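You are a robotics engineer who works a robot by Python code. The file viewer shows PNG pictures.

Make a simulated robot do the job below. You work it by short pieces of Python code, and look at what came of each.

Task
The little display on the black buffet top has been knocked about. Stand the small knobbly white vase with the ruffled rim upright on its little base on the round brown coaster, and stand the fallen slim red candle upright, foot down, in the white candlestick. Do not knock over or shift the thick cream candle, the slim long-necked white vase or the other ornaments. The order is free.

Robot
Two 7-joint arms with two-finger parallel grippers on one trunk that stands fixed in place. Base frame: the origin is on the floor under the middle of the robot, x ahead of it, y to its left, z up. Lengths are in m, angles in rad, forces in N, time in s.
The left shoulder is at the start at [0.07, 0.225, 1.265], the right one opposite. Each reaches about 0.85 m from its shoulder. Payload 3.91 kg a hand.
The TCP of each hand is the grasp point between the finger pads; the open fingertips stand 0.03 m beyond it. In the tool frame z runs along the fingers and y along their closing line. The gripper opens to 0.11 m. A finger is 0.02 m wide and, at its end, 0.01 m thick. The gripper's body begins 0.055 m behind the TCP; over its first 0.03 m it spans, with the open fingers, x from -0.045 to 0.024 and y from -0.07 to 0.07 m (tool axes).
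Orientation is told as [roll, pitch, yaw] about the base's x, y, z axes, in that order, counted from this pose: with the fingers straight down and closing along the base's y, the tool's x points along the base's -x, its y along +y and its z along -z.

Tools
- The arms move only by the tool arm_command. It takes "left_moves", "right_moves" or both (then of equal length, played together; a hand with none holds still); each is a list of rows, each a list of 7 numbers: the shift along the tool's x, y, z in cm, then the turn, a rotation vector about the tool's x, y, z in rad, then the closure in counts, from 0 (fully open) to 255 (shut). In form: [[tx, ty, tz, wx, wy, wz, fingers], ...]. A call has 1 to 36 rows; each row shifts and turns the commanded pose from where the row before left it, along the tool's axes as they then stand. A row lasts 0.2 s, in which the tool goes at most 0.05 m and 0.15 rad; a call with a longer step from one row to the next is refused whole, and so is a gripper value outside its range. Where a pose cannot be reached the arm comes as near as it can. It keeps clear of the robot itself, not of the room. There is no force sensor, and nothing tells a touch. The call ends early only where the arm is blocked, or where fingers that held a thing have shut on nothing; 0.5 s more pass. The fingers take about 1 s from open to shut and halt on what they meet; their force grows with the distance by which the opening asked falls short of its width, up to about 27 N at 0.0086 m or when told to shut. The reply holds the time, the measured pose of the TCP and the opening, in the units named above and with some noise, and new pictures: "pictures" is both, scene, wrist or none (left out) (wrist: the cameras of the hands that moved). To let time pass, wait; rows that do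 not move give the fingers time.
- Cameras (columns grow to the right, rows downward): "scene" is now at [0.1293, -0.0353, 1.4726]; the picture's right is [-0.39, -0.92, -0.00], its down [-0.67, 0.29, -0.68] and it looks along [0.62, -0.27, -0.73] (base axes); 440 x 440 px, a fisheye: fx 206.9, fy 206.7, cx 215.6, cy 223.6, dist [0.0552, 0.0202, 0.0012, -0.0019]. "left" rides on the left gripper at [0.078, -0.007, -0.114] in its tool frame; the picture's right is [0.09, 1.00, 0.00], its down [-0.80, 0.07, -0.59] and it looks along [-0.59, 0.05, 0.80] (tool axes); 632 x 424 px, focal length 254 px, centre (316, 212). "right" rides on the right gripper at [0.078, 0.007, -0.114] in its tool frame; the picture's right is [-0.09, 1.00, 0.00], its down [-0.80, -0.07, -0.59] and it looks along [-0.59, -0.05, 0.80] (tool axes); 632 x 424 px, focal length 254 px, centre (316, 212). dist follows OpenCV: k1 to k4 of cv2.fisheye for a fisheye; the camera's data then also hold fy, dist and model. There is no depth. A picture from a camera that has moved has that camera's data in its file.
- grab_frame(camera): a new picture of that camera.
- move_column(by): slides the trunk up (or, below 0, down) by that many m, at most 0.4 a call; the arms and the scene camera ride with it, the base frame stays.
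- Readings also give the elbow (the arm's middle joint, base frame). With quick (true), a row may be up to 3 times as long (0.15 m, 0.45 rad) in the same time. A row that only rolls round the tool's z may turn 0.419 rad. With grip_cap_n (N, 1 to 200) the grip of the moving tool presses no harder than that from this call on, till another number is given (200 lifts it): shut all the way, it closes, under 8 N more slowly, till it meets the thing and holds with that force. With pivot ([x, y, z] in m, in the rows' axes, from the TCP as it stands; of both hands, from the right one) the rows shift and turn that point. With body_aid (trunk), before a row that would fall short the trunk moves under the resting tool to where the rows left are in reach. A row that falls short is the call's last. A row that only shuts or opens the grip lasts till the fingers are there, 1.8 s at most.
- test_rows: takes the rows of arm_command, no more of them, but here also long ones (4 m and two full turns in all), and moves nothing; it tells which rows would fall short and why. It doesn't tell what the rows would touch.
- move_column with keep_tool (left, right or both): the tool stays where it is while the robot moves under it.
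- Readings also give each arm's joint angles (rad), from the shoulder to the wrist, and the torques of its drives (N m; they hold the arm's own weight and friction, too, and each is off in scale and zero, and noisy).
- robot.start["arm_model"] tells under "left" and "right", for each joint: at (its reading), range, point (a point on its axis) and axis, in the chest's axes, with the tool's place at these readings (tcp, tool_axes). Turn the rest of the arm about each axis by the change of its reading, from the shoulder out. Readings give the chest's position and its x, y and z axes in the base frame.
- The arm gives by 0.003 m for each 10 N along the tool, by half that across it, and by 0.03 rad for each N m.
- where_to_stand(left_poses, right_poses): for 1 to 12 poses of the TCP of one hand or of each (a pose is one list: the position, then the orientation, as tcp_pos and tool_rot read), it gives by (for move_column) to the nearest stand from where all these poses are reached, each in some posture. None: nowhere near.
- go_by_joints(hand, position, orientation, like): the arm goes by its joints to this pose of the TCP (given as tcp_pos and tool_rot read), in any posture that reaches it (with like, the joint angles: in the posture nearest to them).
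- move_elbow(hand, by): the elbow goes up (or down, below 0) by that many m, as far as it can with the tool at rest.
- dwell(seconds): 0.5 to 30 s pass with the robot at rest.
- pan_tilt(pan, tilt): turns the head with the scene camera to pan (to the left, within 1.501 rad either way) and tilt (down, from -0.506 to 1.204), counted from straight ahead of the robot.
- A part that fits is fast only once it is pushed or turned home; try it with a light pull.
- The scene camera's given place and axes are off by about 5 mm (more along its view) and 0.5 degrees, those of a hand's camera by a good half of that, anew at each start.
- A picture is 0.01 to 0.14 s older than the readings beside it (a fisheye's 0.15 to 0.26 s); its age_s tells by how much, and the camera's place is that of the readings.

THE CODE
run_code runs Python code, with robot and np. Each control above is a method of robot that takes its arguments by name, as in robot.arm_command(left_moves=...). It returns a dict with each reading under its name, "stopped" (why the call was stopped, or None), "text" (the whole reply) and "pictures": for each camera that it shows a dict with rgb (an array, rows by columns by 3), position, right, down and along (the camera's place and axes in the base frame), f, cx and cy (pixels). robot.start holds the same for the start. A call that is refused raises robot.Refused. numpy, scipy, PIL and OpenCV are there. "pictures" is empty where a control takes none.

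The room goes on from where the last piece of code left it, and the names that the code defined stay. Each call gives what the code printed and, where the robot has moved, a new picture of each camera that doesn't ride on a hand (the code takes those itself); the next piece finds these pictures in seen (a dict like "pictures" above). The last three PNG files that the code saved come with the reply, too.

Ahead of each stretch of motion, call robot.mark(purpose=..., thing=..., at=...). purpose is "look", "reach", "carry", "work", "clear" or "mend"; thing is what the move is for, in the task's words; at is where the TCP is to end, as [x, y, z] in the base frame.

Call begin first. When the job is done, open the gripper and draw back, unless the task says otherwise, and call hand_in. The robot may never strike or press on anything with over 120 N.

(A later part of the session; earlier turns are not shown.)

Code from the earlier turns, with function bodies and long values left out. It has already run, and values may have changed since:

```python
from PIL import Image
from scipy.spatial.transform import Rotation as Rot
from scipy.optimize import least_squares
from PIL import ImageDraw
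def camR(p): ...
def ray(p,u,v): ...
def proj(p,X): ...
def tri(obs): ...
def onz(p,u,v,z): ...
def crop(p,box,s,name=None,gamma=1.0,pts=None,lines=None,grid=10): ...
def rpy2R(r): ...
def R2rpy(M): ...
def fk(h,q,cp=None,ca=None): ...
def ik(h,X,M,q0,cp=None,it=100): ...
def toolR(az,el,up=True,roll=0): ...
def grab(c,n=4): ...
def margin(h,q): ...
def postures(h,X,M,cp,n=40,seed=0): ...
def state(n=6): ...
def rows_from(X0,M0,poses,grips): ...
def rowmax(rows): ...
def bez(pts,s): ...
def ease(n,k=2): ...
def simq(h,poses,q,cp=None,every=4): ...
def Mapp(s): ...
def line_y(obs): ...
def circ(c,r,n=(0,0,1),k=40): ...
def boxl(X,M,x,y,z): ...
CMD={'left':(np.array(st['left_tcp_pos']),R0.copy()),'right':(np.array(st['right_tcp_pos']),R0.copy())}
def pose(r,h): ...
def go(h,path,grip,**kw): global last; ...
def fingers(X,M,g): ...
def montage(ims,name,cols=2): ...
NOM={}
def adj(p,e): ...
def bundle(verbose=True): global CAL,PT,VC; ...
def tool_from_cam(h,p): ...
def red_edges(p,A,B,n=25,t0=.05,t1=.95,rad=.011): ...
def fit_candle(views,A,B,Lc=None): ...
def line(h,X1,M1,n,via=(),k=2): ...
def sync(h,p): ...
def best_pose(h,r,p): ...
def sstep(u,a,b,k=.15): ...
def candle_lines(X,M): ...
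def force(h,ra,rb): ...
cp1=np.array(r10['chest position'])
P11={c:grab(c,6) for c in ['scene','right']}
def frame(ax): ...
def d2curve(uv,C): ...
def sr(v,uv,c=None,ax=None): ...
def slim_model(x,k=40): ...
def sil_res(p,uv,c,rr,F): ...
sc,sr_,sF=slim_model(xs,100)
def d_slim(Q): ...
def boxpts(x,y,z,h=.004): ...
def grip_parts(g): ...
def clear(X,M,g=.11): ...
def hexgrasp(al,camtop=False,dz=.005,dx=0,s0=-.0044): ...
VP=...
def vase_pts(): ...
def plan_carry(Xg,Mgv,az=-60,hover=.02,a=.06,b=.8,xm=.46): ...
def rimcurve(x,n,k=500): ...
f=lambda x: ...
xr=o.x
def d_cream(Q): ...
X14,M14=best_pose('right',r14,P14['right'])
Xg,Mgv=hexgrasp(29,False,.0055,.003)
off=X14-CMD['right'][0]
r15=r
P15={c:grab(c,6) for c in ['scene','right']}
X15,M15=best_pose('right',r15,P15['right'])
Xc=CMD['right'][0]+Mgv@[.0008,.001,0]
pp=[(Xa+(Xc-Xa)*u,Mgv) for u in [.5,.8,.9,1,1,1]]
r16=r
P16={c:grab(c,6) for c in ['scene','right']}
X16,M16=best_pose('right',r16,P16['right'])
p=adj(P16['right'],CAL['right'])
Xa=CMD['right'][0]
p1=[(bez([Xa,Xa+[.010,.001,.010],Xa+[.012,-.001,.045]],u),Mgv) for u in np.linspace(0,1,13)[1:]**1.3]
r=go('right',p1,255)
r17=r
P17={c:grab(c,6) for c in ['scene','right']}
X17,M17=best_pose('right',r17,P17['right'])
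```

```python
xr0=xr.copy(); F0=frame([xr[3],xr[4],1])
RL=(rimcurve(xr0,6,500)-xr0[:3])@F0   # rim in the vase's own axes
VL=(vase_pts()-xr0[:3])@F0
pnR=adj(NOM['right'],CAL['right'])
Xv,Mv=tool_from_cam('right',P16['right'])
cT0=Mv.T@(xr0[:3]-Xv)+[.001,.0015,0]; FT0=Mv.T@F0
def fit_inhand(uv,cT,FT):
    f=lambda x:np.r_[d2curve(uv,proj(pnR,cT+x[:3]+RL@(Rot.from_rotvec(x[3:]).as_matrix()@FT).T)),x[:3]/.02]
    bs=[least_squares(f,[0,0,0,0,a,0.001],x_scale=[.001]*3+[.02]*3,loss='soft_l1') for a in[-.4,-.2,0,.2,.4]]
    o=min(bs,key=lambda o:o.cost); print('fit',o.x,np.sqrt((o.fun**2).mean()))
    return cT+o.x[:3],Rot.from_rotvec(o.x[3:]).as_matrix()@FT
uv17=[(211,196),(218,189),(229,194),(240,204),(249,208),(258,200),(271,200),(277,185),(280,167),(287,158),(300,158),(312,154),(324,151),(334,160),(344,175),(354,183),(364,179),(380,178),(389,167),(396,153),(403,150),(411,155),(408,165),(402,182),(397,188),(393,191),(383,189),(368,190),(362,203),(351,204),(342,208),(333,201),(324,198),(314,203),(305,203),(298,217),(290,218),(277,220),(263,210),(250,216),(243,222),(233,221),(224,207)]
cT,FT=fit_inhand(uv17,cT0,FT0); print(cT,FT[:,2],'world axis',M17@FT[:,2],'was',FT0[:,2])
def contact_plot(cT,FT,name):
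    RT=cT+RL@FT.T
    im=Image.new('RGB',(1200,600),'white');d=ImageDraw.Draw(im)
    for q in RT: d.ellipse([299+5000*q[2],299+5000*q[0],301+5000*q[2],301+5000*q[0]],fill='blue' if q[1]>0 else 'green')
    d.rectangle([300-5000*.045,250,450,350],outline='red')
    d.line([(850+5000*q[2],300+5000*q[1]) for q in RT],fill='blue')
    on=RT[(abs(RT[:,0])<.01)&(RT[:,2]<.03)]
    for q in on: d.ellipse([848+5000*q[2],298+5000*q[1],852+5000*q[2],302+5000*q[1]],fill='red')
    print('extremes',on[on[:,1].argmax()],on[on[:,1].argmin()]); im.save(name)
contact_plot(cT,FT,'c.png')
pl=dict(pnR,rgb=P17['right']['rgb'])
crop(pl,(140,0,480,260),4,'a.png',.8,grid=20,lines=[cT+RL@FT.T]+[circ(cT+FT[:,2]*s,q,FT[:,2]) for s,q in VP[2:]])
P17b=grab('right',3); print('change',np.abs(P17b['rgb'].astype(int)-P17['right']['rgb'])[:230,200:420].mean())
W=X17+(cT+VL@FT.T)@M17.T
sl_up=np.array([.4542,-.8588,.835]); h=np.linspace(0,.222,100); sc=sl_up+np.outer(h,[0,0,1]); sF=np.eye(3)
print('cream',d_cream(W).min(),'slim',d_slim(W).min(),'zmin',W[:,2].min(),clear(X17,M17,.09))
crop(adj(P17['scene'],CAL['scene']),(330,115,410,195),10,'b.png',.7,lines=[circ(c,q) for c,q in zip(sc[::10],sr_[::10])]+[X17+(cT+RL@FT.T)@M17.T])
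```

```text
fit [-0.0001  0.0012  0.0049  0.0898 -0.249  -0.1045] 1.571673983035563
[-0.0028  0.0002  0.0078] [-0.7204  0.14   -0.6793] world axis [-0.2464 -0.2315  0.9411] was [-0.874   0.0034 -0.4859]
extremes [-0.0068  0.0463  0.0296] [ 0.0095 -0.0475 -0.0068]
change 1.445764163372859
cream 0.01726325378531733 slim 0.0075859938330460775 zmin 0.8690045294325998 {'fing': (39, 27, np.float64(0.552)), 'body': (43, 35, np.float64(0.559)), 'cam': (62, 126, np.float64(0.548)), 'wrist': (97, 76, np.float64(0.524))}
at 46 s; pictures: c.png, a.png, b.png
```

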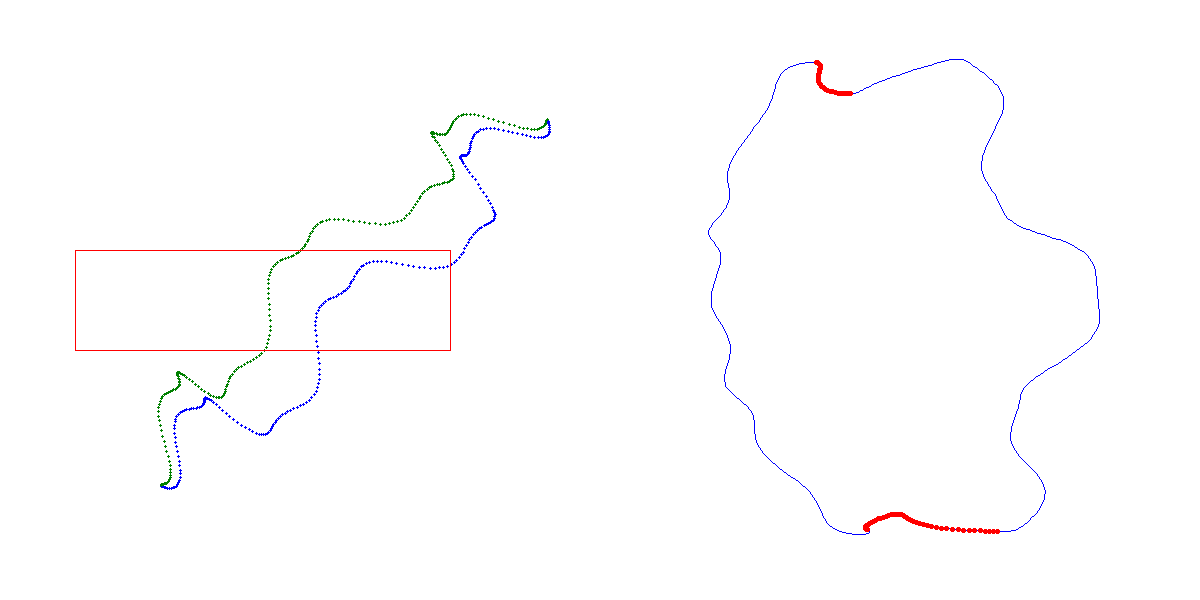

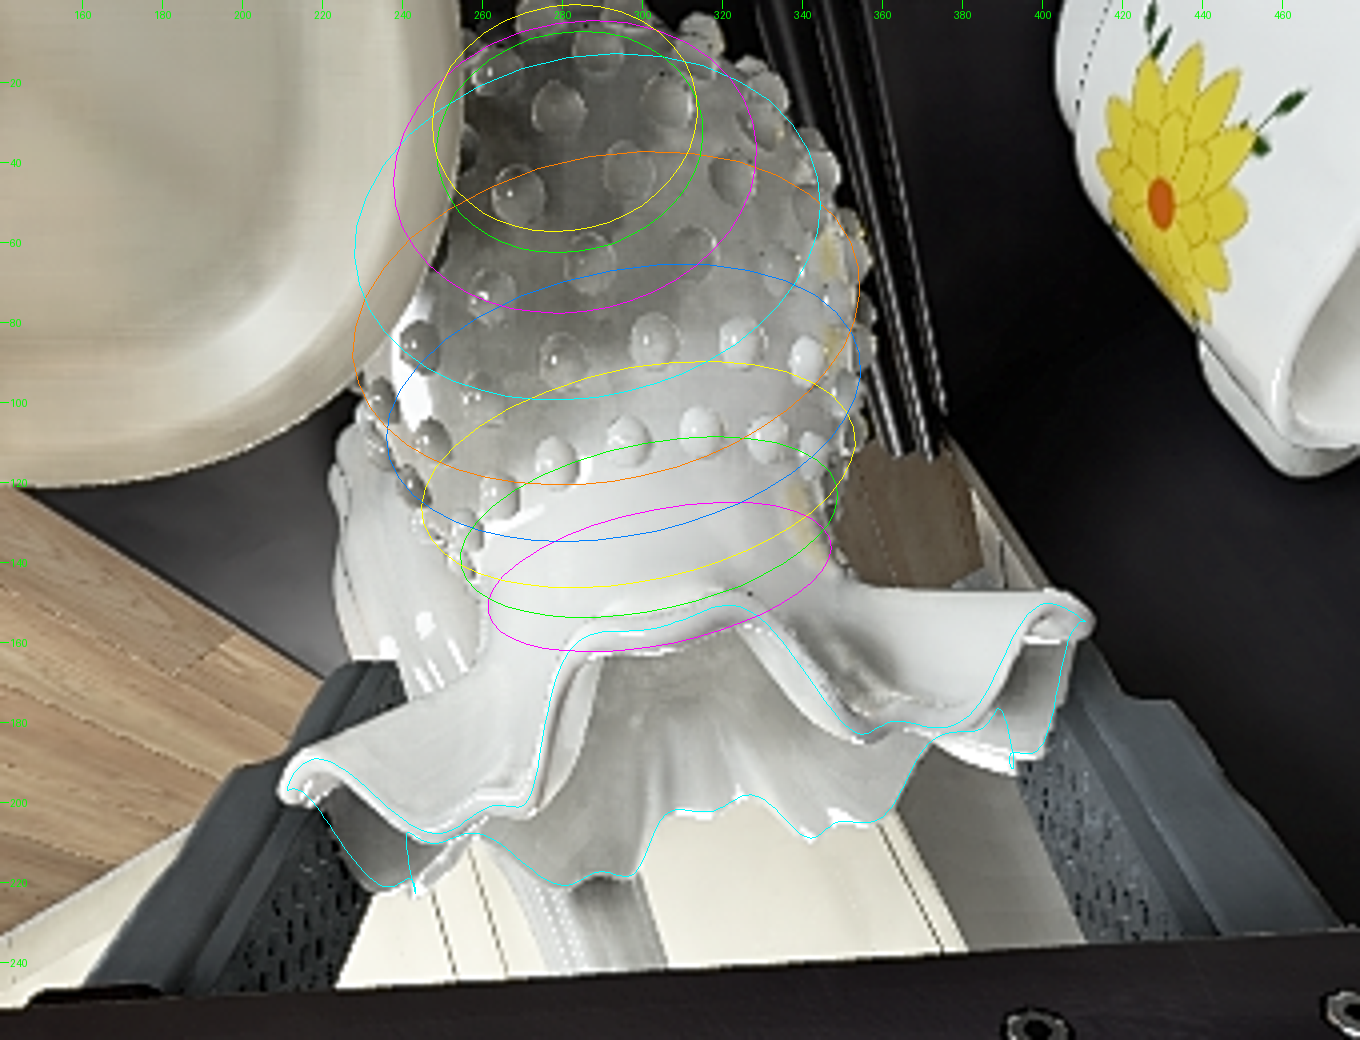

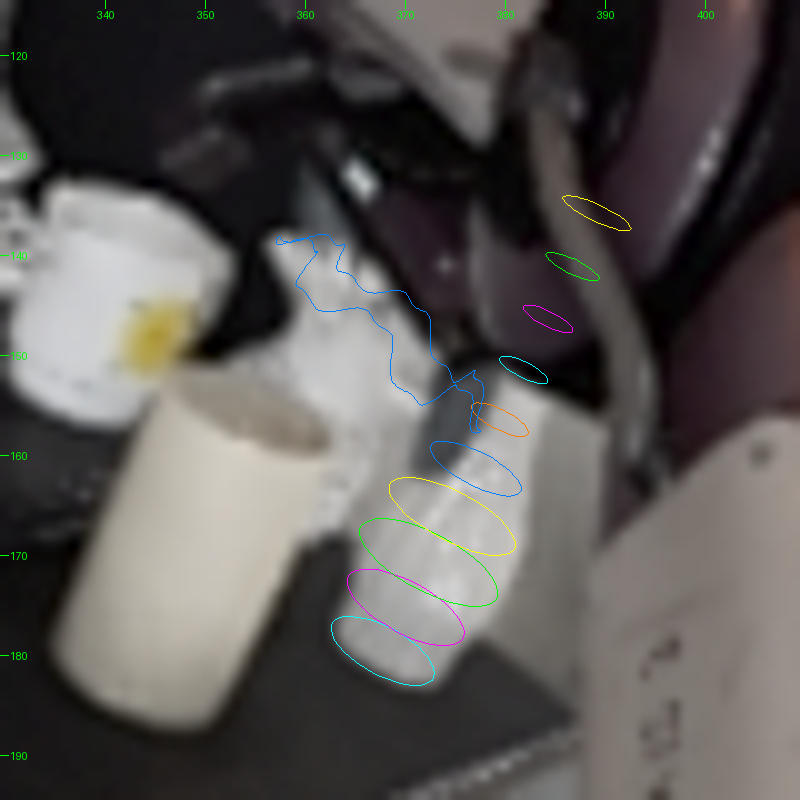

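```python
Xa,Ma=CMD['right']
def upright_M(M,aT,az=None):
    Mu=Rot.align_vectors([[0,0,1]],[M@aT])[0].as_matrix()@M
    if az is not None: Mu=Rot.from_rotvec([0,0,np.radians(az)-np.arctan2(Mu[1,2],Mu[0,2])]).as_matrix()@Mu
    return Mu
def vase_clear(X,M):
    W=X+(cT+VL@FT.T)@M.T
    U=X+M@cT+VL@(upright_M(M,FT[:,2])@FT).T
    return [round(1000*f(Q).min()) for Q in(W,U) for f in(d_cream,d_slim)],W[:,2].min().round(3),W[:,0].max().round(3)
for az in[-62,-70]:
    Mu=upright_M(Ma,FT[:,2],az); bT=cT-FT[:,2]*.102; Xe=PT['coaster']+[0,0,.03]-Mu@bT; w=Rot.from_matrix(Mu@Ma.T).as_rotvec()
    q1_=[(bez([Xa,Xa+[.006,.007,.02],Xa+[.007,.011,.075]],u),Ma) for u in ease(8)]
    X1=q1_[-1][0]
    q2_=[(bez([X1,X1+[0,.012,.05],[.485,-.74,1.105],[.455,-.64,1.10],[.47,-.49,1.06],Xe+[0,0,.04],Xe],u),Rot.from_rotvec(w*sstep(u,.1,.9)).as_matrix()@Ma) for u in ease(20,3)]
    print(az,Xe,Mu[:,2],robot.test_rows(right_moves=rows_from(Xa,Ma,q1_+q2_+[(Xe-[0,0,.033],Mu)],255))['text'])
for X,M in q1_+q2_[:13]:
    c=clear(X,M,.09); print(X.round(3),vase_clear(X,M),min(v[0] for v in c.values()),min(v[1] for v in c.values()),max(v[2] for v in c.values()))
```

```text
-62 [ 0.4899 -0.4809  0.9762] [ 0.3445 -0.648  -0.6793] every row is in reach
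-70 [ 0.4909 -0.4805  0.9762] [ 0.251  -0.6896 -0.6793] every row is in reach
[ 0.493 -0.805  0.98 ] ([17, 7, 24, -4], np.float64(0.872), np.float64(0.545)) 41 28 0.559
[ 0.494 -0.804  0.985] ([16, 9, 27, -1], np.float64(0.878), np.float64(0.547)) 42 31 0.56
[ 0.495 -0.801  0.995] ([15, 12, 25, 6], np.float64(0.887), np.float64(0.548)) 44 35 0.561
[ 0.497 -0.8    1.007] ([14, 14, 24, 12], np.float64(0.899), np.float64(0.549)) 48 37 0.563
[ 0.498 -0.798  1.02 ] ([13, 15, 22, 13], np.float64(0.912), np.float64(0.551)) 53 39 0.564
[ 0.498 -0.796  1.035] ([14, 16, 23, 13], np.float64(0.928), np.float64(0.551)) 60 40 0.565
[ 0.499 -0.795  1.047] ([18, 15, 25, 11], np.float64(0.939), np.float64(0.552)) 67 41 0.565
[ 0.499 -0.795  1.053] ([20, 15, 27, 11], np.float64(0.945), np.float64(0.552)) 71 40 0.565
[ 0.499 -0.794  1.057] ([22, 15, 29, 11], np.float64(0.949), np.float64(0.552)) 74 41 0.565
[ 0.499 -0.791  1.065] ([23, 15, 30, 11], np.float64(0.957), np.float64(0.551)) 79 43 0.565
[ 0.497 -0.785  1.074] ([26, 18, 30, 17], np.float64(0.966), np.float64(0.55)) 84 47 0.563
[ 0.495 -0.773  1.084] ([29, 26, 29, 28], np.float64(0.976), np.float64(0.547)) 90 56 0.561
[ 0.491 -0.757  1.09 ] ([31, 38, 32, 41], np.float64(0.982), np.float64(0.543)) 94 71 0.557
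[ 0.487 -0.737  1.093] ([34, 55, 35, 57], np.float64(0.985), np.float64(0.538)) 97 89 0.552
[ 0.483 -0.713  1.094] ([34, 76, 36, 77], np.float64(0.985), np.float64(0.533)) 98 110 0.548
[ 0.479 -0.686  1.092] ([32, 101, 34, 101], np.float64(0.983), np.float64(0.529)) 99 135 0.543
[ 0.476 -0.657  1.088] ([32, 128, 30, 128], np.float64(0.979), np.float64(0.526)) 101 162 0.539
[ 0.474 -0.627  1.082] ([46, 157, 37, 157], np.float64(0.973), np.float64(0.524)) 107 190 0.536
[ 0.474 -0.596  1.073] ([64, 187, 58, 186], np.float64(0.966), np.float64(0.523)) 117 218 0.535
[ 0.474 -0.567  1.064] ([84, 216, 78, 215], np.float64(0.956), np.float64(0.525)) 128 245 0.535
[ 0.476 -0.541  1.052] ([105, 242, 100, 242], np.float64(0.945), np.float64(0.528)) 139 270 0.537
at 46 s; pictures: scene
```

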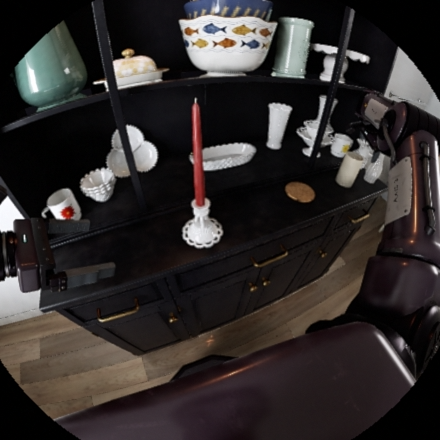

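```python
r=go('right',q1_,255); r18=r
P18={c:grab(c,6) for c in ['scene','right']}
X18,M18=best_pose('right',r18,P18['right'])
def vlines(): return [cT+RL@FT.T]+[circ(cT+FT[:,2]*s,q,FT[:,2]) for s,q in [VP[2],VP[6],VP[7]]]
crop(dict(pnR,rgb=P18['right']['rgb']),(140,0,480,260),4,'a.png',.8,grid=20,lines=vlines())
crop(adj(P18['scene'],CAL['scene']),(320,95,420,195),10,'b.png',.7,lines=[X18+l@M18.T for l in vlines()])
```

```text
rows (8, np.float64(1.55), np.float64(0.0))
t 48.2 stopped None tcp [ 0.4994 -0.7947  1.0529] err mm [0.5 0.1 0.1] rot err [ 0.002  0.003 -0.001] gap 0.0895
q [-0.869, 2.492, -0.504, 0.457, -0.581, 1.052, -2.574] tau [15.93, 10.83, -1.41, -9.07, 0.02, -0.74, 0.07] elbow [0.259, -0.4149, 1.1621] chest [0.0043, -0.0019, 1.0258]
at 48 s; pictures: scene, a.png, b.png
```

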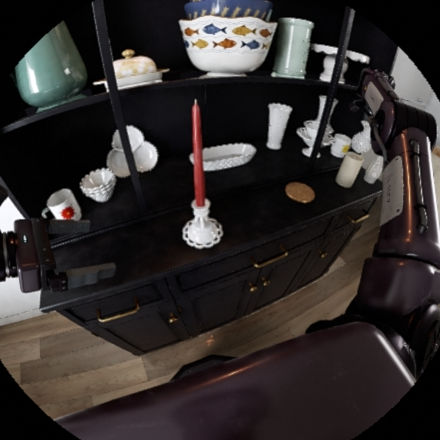

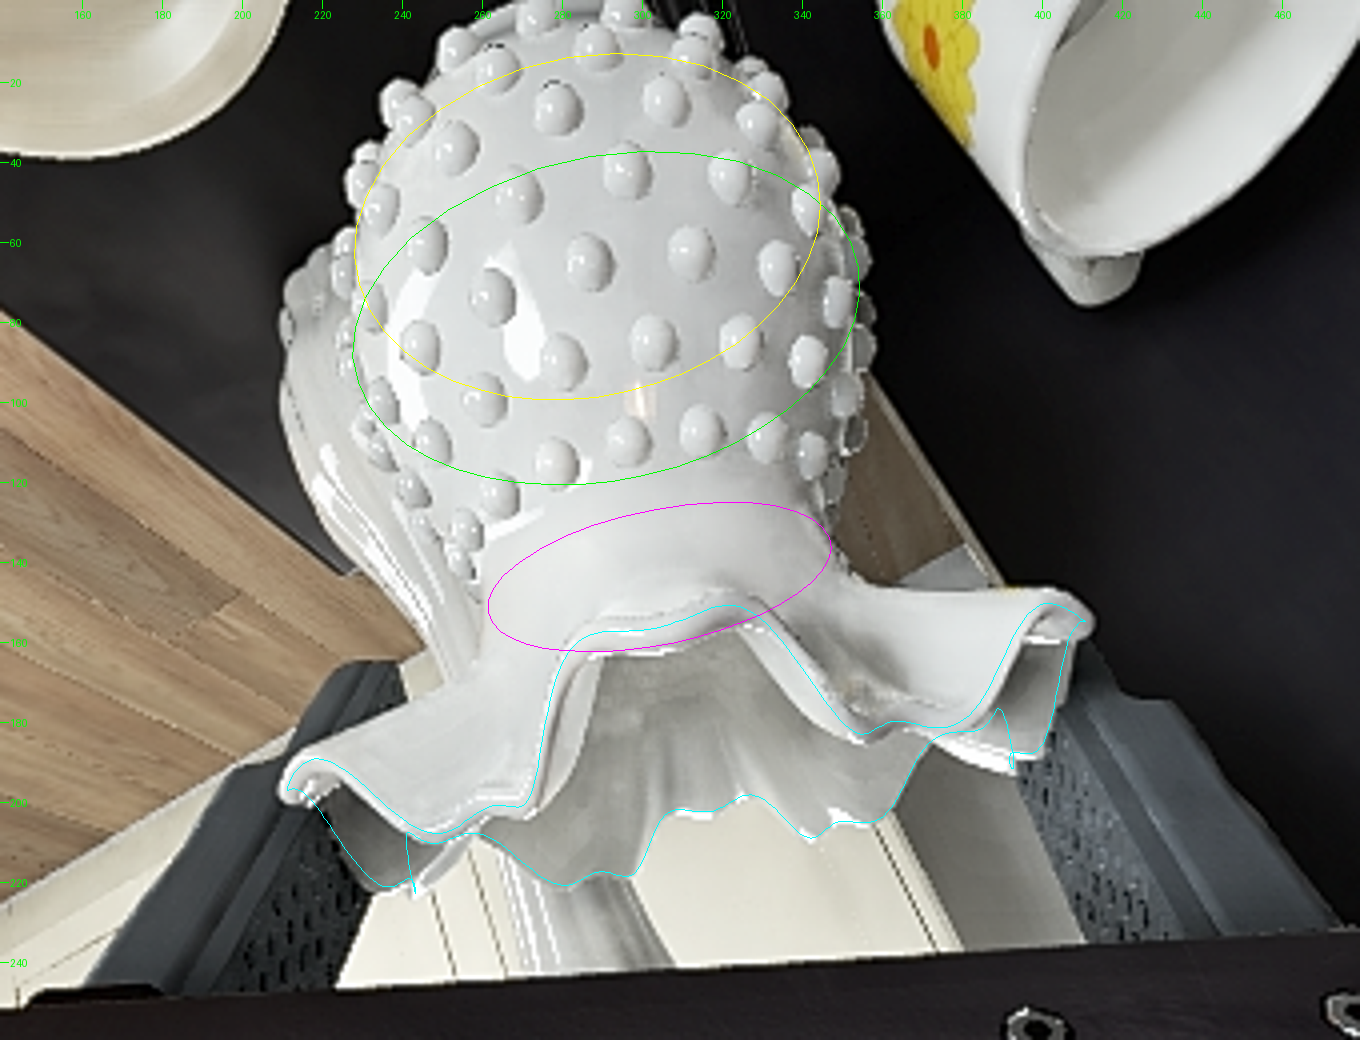

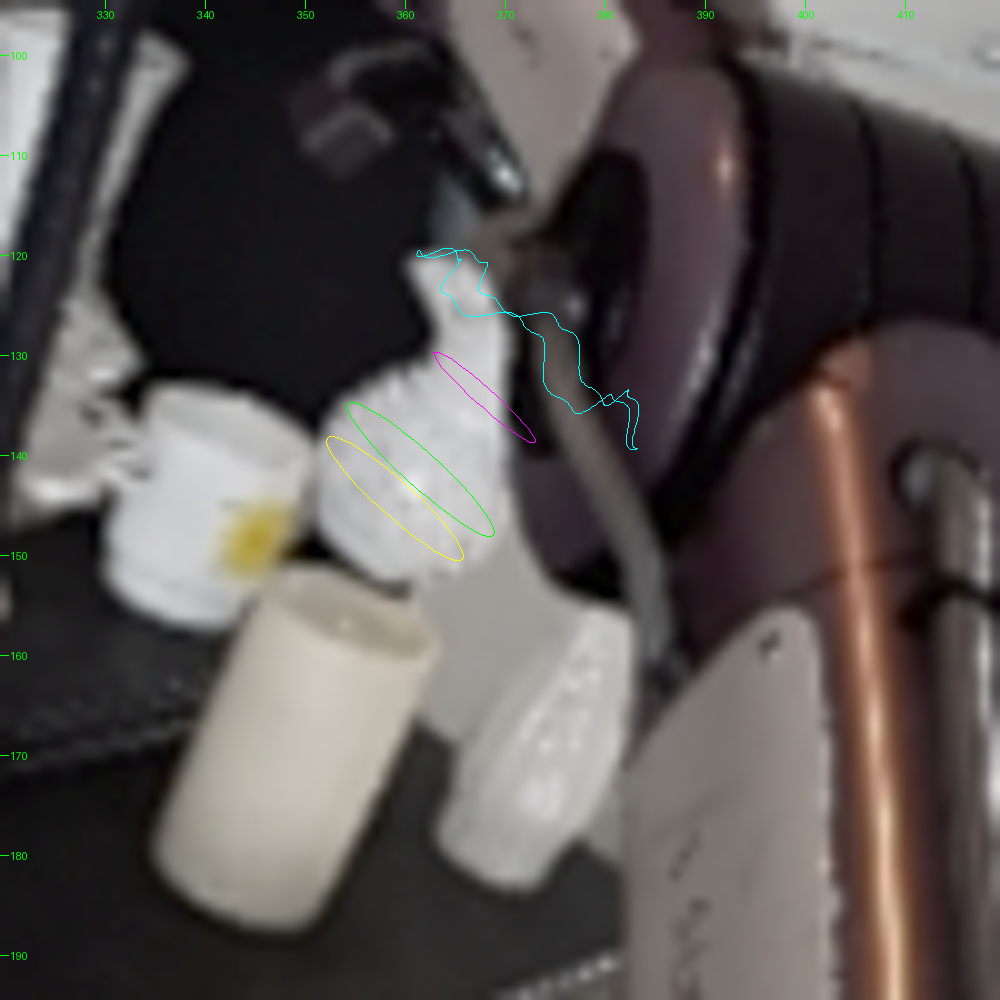

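```python
X1=CMD['right'][0]
Mu=upright_M(Ma,FT[:,2],-65); Xe=PT['coaster']+[0,0,.02]-Mu@bT; w=Rot.from_matrix(Mu@Ma.T).as_rotvec()
q2_=[(bez([X1,X1+[0,.012,.05],[.485,-.74,1.105],[.455,-.64,1.10],[.47,-.49,1.06],Xe+[0,0,.05],Xe],u),Rot.from_rotvec(w*sstep(u,.1,.9)).as_matrix()@Ma) for u in ease(22,3)]
t=robot.test_rows(right_moves=rows_from(X1,Ma,q2_+[(Xe-[0,0,.023],Mu)],255))['text']; print(t)
if t.startswith('every'):
    r=go('right',q2_,255); r19=r
    P19={c:grab(c,6) for c in ['scene','right']}
    X19,M19=best_pose('right',r19,P19['right']); print('base',X19+M19@bT,'axis',M19@FT[:,2])
    def vlines(): return [cT+RL@FT.T]+[circ(cT+FT[:,2]*s,q,FT[:,2]) for s,q in [VP[2],VP[6],(-.102,.022)]]
    crop(adj(P19['right'],CAL['right']),(140,0,480,260),4,'a.png',.8,grid=20,lines=[X19+l@M19.T for l in vlines()]+[circ(PT['coaster'],.05)])
    montage([crop(adj(P19['scene'],CAL['scene']),(275,135,345,210),10,None,1.,lines=l) for l in(None,[X19+l@M19.T for l in vlines()]+[circ(PT['coaster'],.05)])],'b.png')
```

```text
every row is in reach
rows (22, np.float64(2.81), np.float64(0.049))
t 52.9 stopped None tcp [ 0.4906 -0.48    0.9665] err mm [0.3 0.7 0.3] rot err [ 0.003  0.005 -0.004] gap 0.0895
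q [-0.29, 2.506, 0.222, 1.918, -1.276, -0.04, -2.658] tau [12.73, 6.92, 5.6, -5.8, -0.46, -0.89, 0.0] elbow [0.1615, -0.3994, 1.252] chest [0.0038, -0.001, 1.0254]
base [ 0.4928 -0.4866  0.8604] axis [ 0.0049 -0.0028  1.    ]
at 53 s; pictures: scene, a.png, b.png
```

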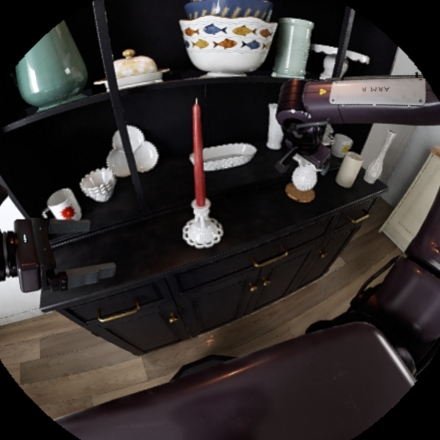

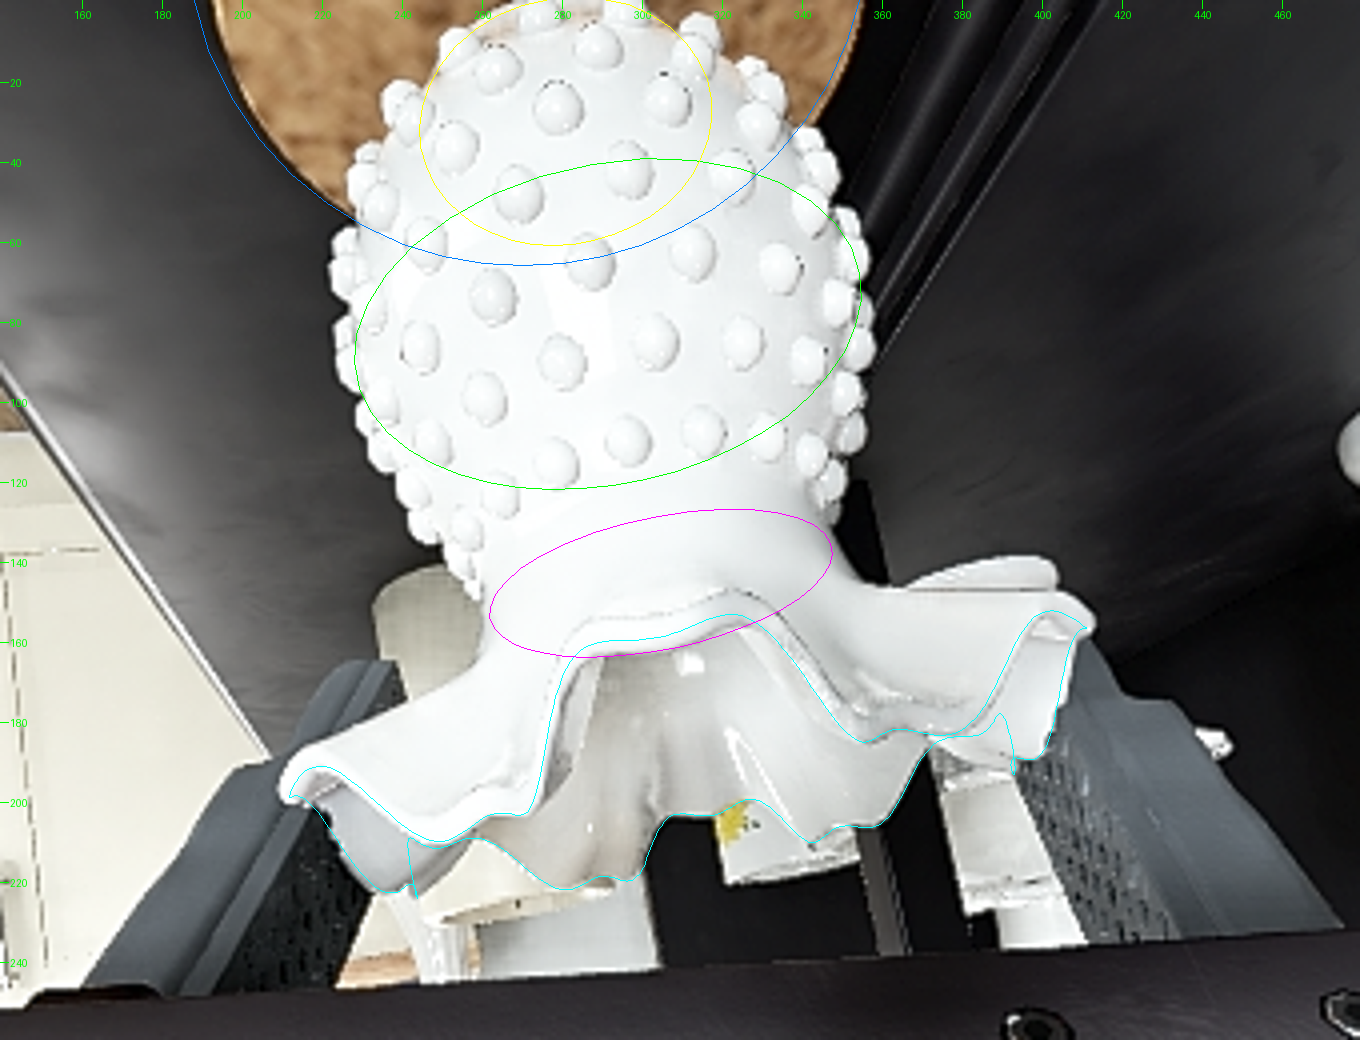

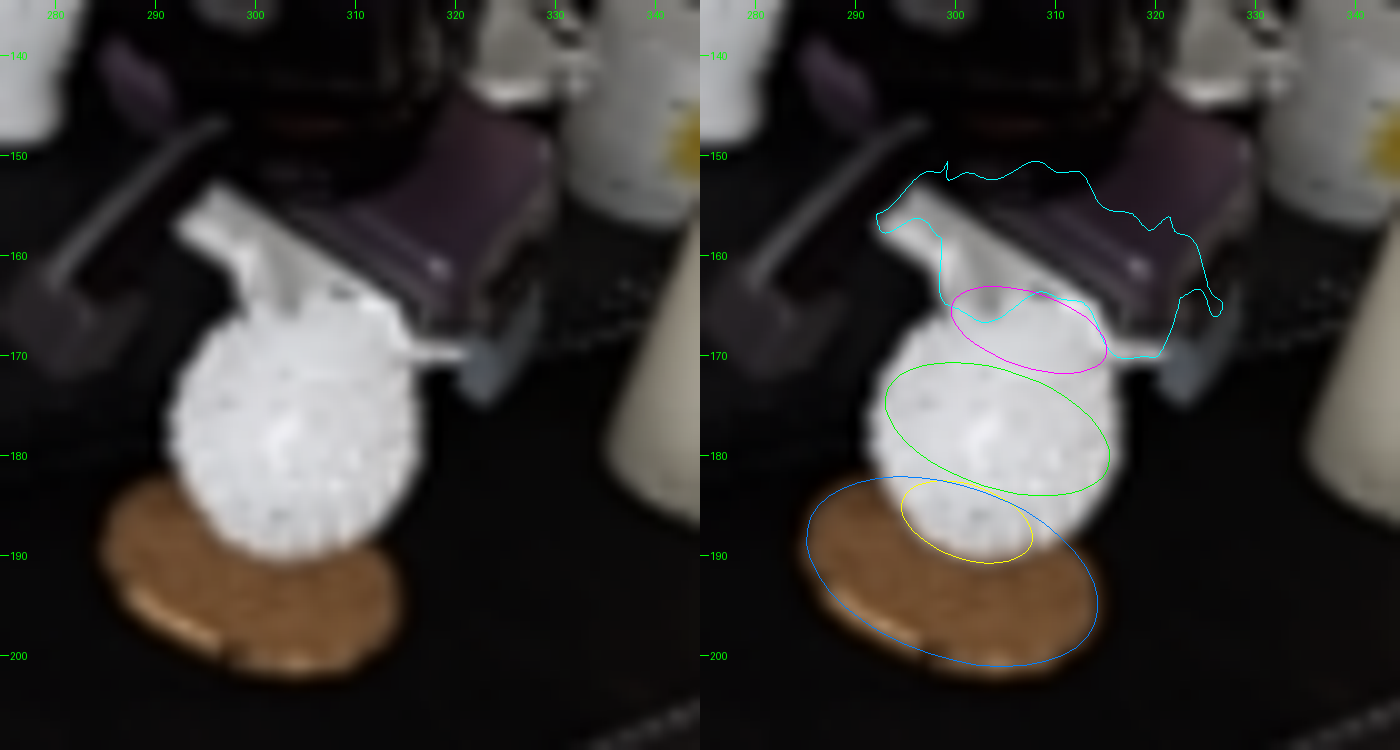

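```python
Xc=CMD['right'][0]
r=go('right',[(Xc+[0,0,-d],Mu) for d in [.003,.008,.013,.017,.0195,.021]],255); r20=r
P20={c:grab(c,6) for c in ['scene','right']}
X20,M20=best_pose('right',r20,P20['right']); print('base',X20+M20@bT,'axis',M20@FT[:,2]); print(force('right',r19,r20))
montage([crop(q['right'],(160,0,440,240),3,None,1,grid=20) for q in(P19,P20)],'a.png')
montage([crop(q['scene'],(275,135,345,210),10,None,1.) for q in(P19,P20)],'b.png')
```

```text
rows (6, np.float64(0.5), np.float64(0.0))
t 54.7 stopped None tcp [ 0.4889 -0.4791  0.9456] err mm [-1.4  1.6  0.4] rot err [ 0.003  0.004 -0.005] gap 0.0895
q [-0.344, 2.44, 0.265, 1.925, -1.312, -0.113, -2.642] tau [11.54, 6.56, 5.05, -4.56, -0.42, -0.63, -0.05] elbow [0.1665, -0.4139, 1.2338] chest [0.0035, -0.0007, 1.0252]
base [ 0.4922 -0.4857  0.8397] axis [ 0.0044 -0.0033  1.    ]
Jz [ 0.4176  0.2397  0.2032 -0.2346 -0.0582 -0.1329  0.    ] dtau [-1.19 -0.36 -0.55  1.24  0.04  0.26 -0.05]
[ 1.5284 -1.1985  2.3537]
at 55 s; pictures: scene, a.png, b.png
```

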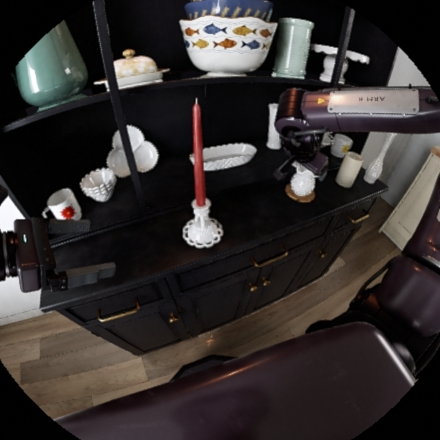

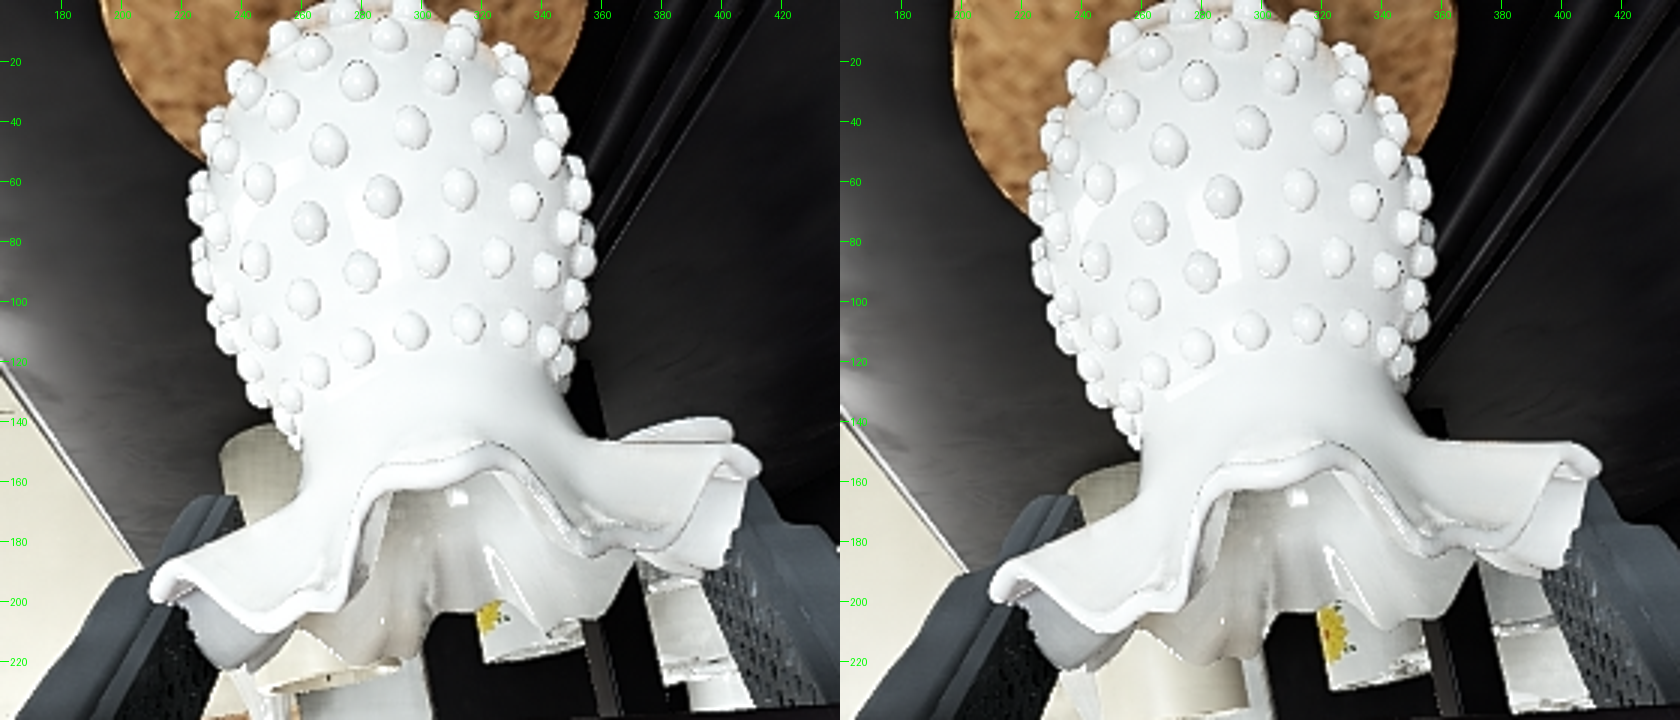

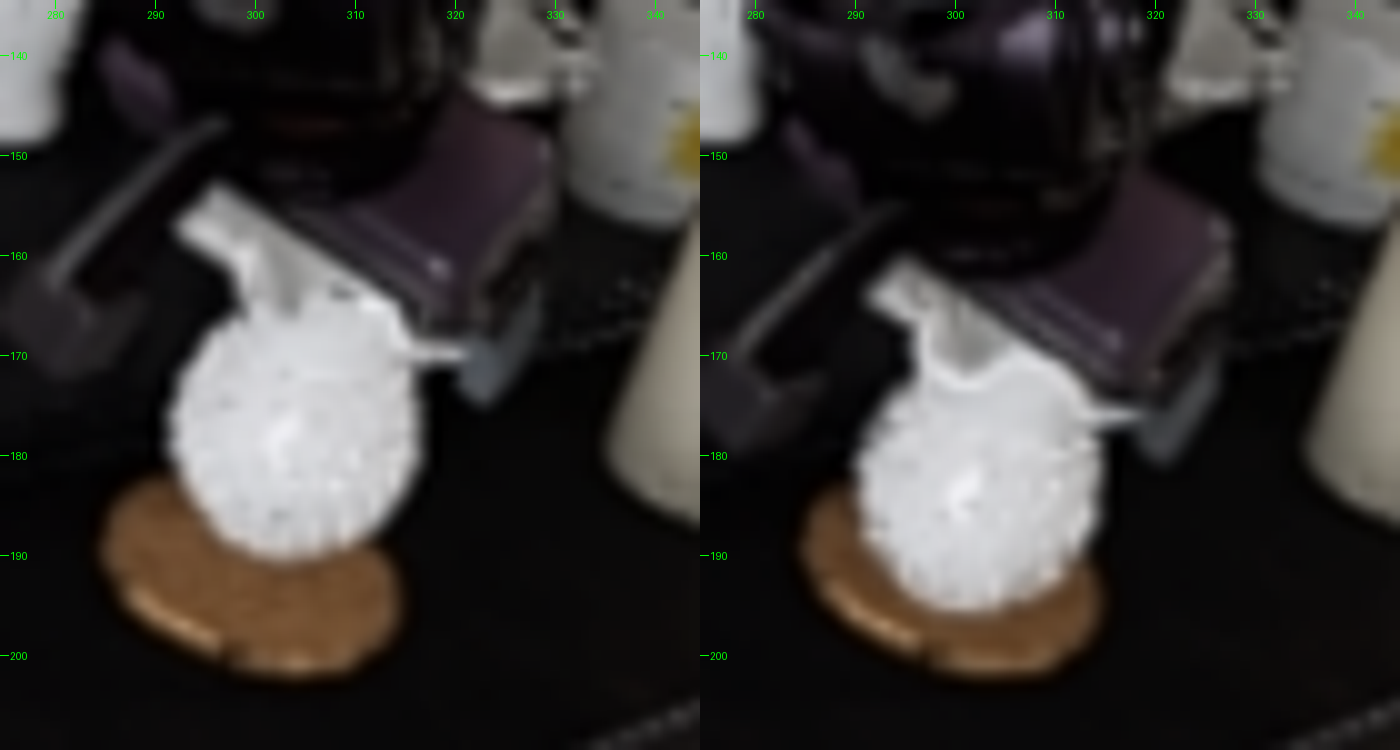

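```python
Xc=CMD['right'][0]
r=go('right',[(Xc+[0,0,-.002],Mu)],255); r21=r
P21={c:grab(c,6) for c in ['right']}
X21,M21=best_pose('right',r21,P21['right']); print('base',X21+M21@bT,'axis',M21@FT[:,2]); print(force('right',r19,r21))
montage([crop(q['right'],(160,0,440,240),3,None,1,grid=20) for q in(P20,P21)],'a.png')
```

```text
rows (1, np.float64(0.2), np.float64(0.0))
t 55.2 stopped None tcp [ 0.4885 -0.4789  0.9453] err mm [-1.8  1.8  2.1] rot err [-0.001 -0.002 -0.004] gap 0.0895
q [-0.346, 2.44, 0.264, 1.929, -1.311, -0.122, -2.637] tau [10.0, 6.4, 4.37, -3.78, -0.13, -0.03, -0.01] elbow [0.1652, -0.4157, 1.2362] chest [0.0035, 0.0009, 1.0248]
base [ 0.4926 -0.4856  0.8401] axis [-0.0017  0.0012  1.    ]
Jz [ 0.4177  0.2396  0.2028 -0.2348 -0.0591 -0.1336  0.    ] dtau [-2.73 -0.52 -1.23  2.02  0.33  0.86 -0.01]
[ 1.5966 -1.5916  5.4851]
at 55 s; pictures: scene, a.png
```

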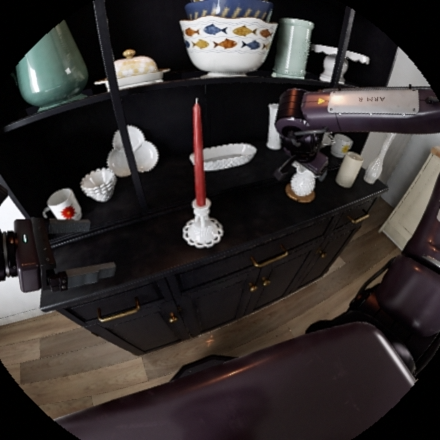

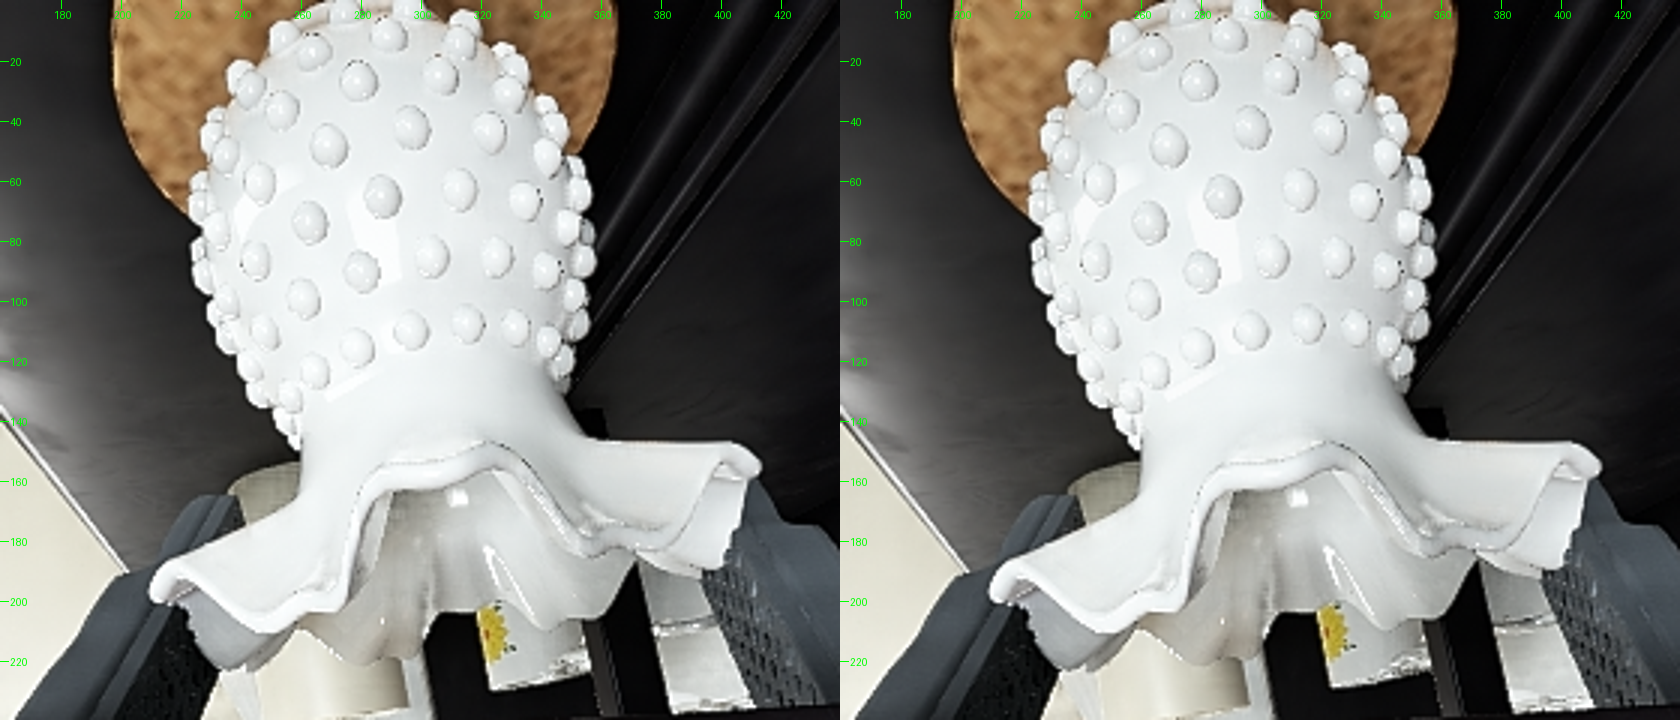

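```python
Xc=CMD['right'][0]
robot.mark(purpose='clear',thing='small knobbly white vase',at=[0.40,-0.45,1.06])
r=go('right',[(Xc+[0,0,d],Mu) for d in[.0005,.001,.0013,.0015,.0015]],[255,60,48,30,0]); r22=r
P22={c:grab(c,6) for c in ['right','scene']}
montage([crop(q['right'],(160,0,470,240),2,None,1,grid=20) for q in(P21,P22)],'a.png')
Xc=CMD['right'][0]
from scipy.spatial import cKDTree
T=cKDTree(X21+(cT+np.vstack([VL,RL])@FT.T)@M21.T)
back=line('right',[.40,-.45,1.06],Mu,9,via=[Xc-Mu[:,2]*.05,Xc-Mu[:,2]*.11])
print([round(1000*min(T.query(X+Q@M.T)[0].min() for Q in grip_parts(.11).values())) for X,M in back])
print(robot.test_rows(right_moves=rows_from(Xc,Mu,back,0))['text'])
simq('right',back,r22['right_joint angles'],cp1,3)
```

```text
rows (5, np.float64(0.05), np.float64(0.0))
t 56.9 stopped None tcp [ 0.4903 -0.4809  0.9449] err mm [ 0.  -0.2  0.2] rot err [ 0.     0.002 -0.003] gap 0.1097
q [-0.349, 2.442, 0.262, 1.927, -1.309, -0.12, -2.639] tau [11.32, 7.62, 5.98, -5.21, -0.46, -0.56, 0.05] elbow [0.1685, -0.413, 1.2364] chest [0.0035, 0.0002, 1.0238]
[8, 8, 10, 27, 43, 59, 77, 87, 92]
every row is in reach
2 [-0.29  2.48  0.32  1.97 -1.37 -0.04 -2.62] err 0.0000 elb [ 0.15 -0.4   1.25] w [ 0.4  -0.28  1.16] [ 0.42 -0.33  1.1 ] cam [ 0.43 -0.31  0.98]
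5 [-0.11  2.51  0.35  2.06 -1.47  0.09 -2.63] err 0.0002 elb [ 0.11 -0.39  1.27] w [ 0.35 -0.25  1.2 ] [ 0.38 -0.31  1.15] cam [ 0.4  -0.29  1.03]
8 [ 0.12  2.52  0.23  2.12 -1.47  0.17 -2.74] err 0.0000 elb [ 0.06 -0.39  1.27] w [ 0.31 -0.27  1.23] [ 0.34 -0.32  1.19] cam [ 0.36 -0.31  1.07]
at 57 s; pictures: scene, a.png
```

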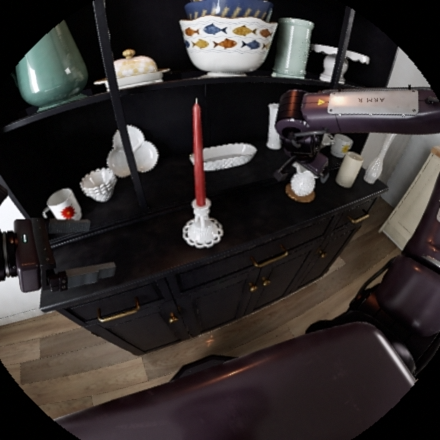

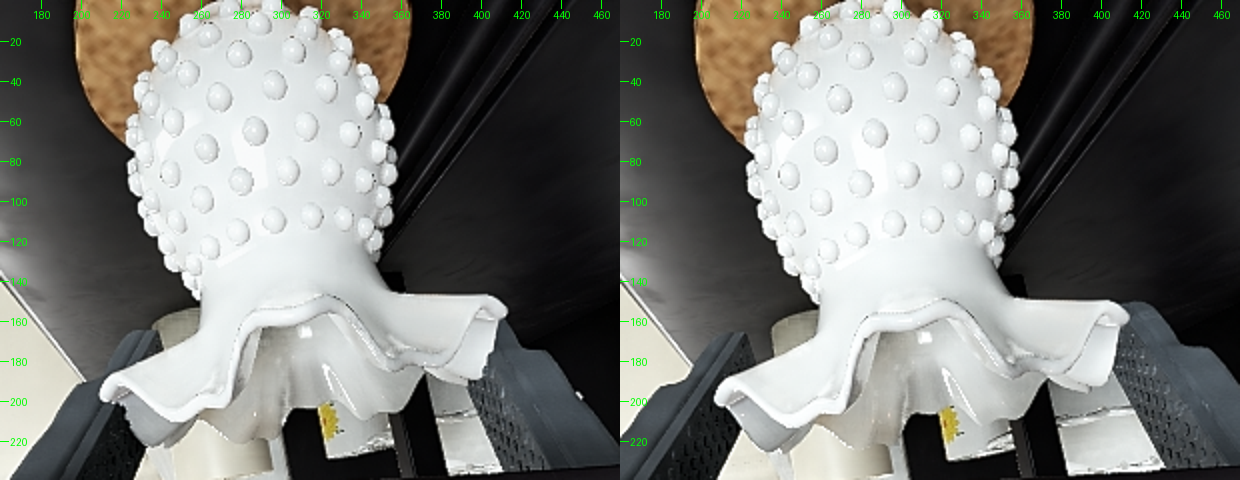

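```python
back=line('right',[.41,-.475,1.06],Mu,9,via=[Xc-Mu[:,2]*.035+[0,0,.015],Xc-Mu[:,2]*.05+[0,0,.055]])
cl=[round(1000*min(T.query(X+Q@M.T)[0].min() for Q in grip_parts(.11).values())) for X,M in back]; print(cl)
t=robot.test_rows(right_moves=rows_from(Xc,Mu,back,0))['text']; print(t)
assert t.startswith('every') and min(cl)>=6
robot.mark(purpose='clear',thing='small knobbly white vase',at=[0.41,-0.475,1.06])
r=go('right',back,0); r23=r
P23={c:grab(c,6) for c in ['right','scene','left']}
pr=adj(P23['right'],CAL['right'])
crop(pr,(140,0,480,250),4,'a.png',.9,grid=20,lines=[circ(PT['coaster'],.05),circ([.4828,-.7143,.835],.0325),circ([.4828,-.7143,.951],.0325),circ(sl_up,.024),X21+(cT+RL@FT.T)@M21.T])
montage([crop(q['scene'],(20,0,420,270),3,None,.6,grid=0) for q in(P11,P23)],'b.png',1)
```

```text
[7, 8, 10, 23, 42, 63, 82, 91, 94]
every row is in reach
rows (9, np.float64(2.41), np.float64(0.0))
t 59.2 stopped None tcp [ 0.4103 -0.4756  1.0592] err mm [ 0.3 -0.6 -0.8] rot err [0.001 0.002 0.   ] gap 0.1097
q [0.133, 2.527, 0.155, 2.073, -1.414, 0.145, -2.8] tau [6.65, 7.46, 5.38, -6.46, -0.27, -0.62, 0.06] elbow [0.0583, -0.3946, 1.2719] chest [0.0028, 0.0001, 1.0234]
at 59 s; pictures: scene, a.png, b.png
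```

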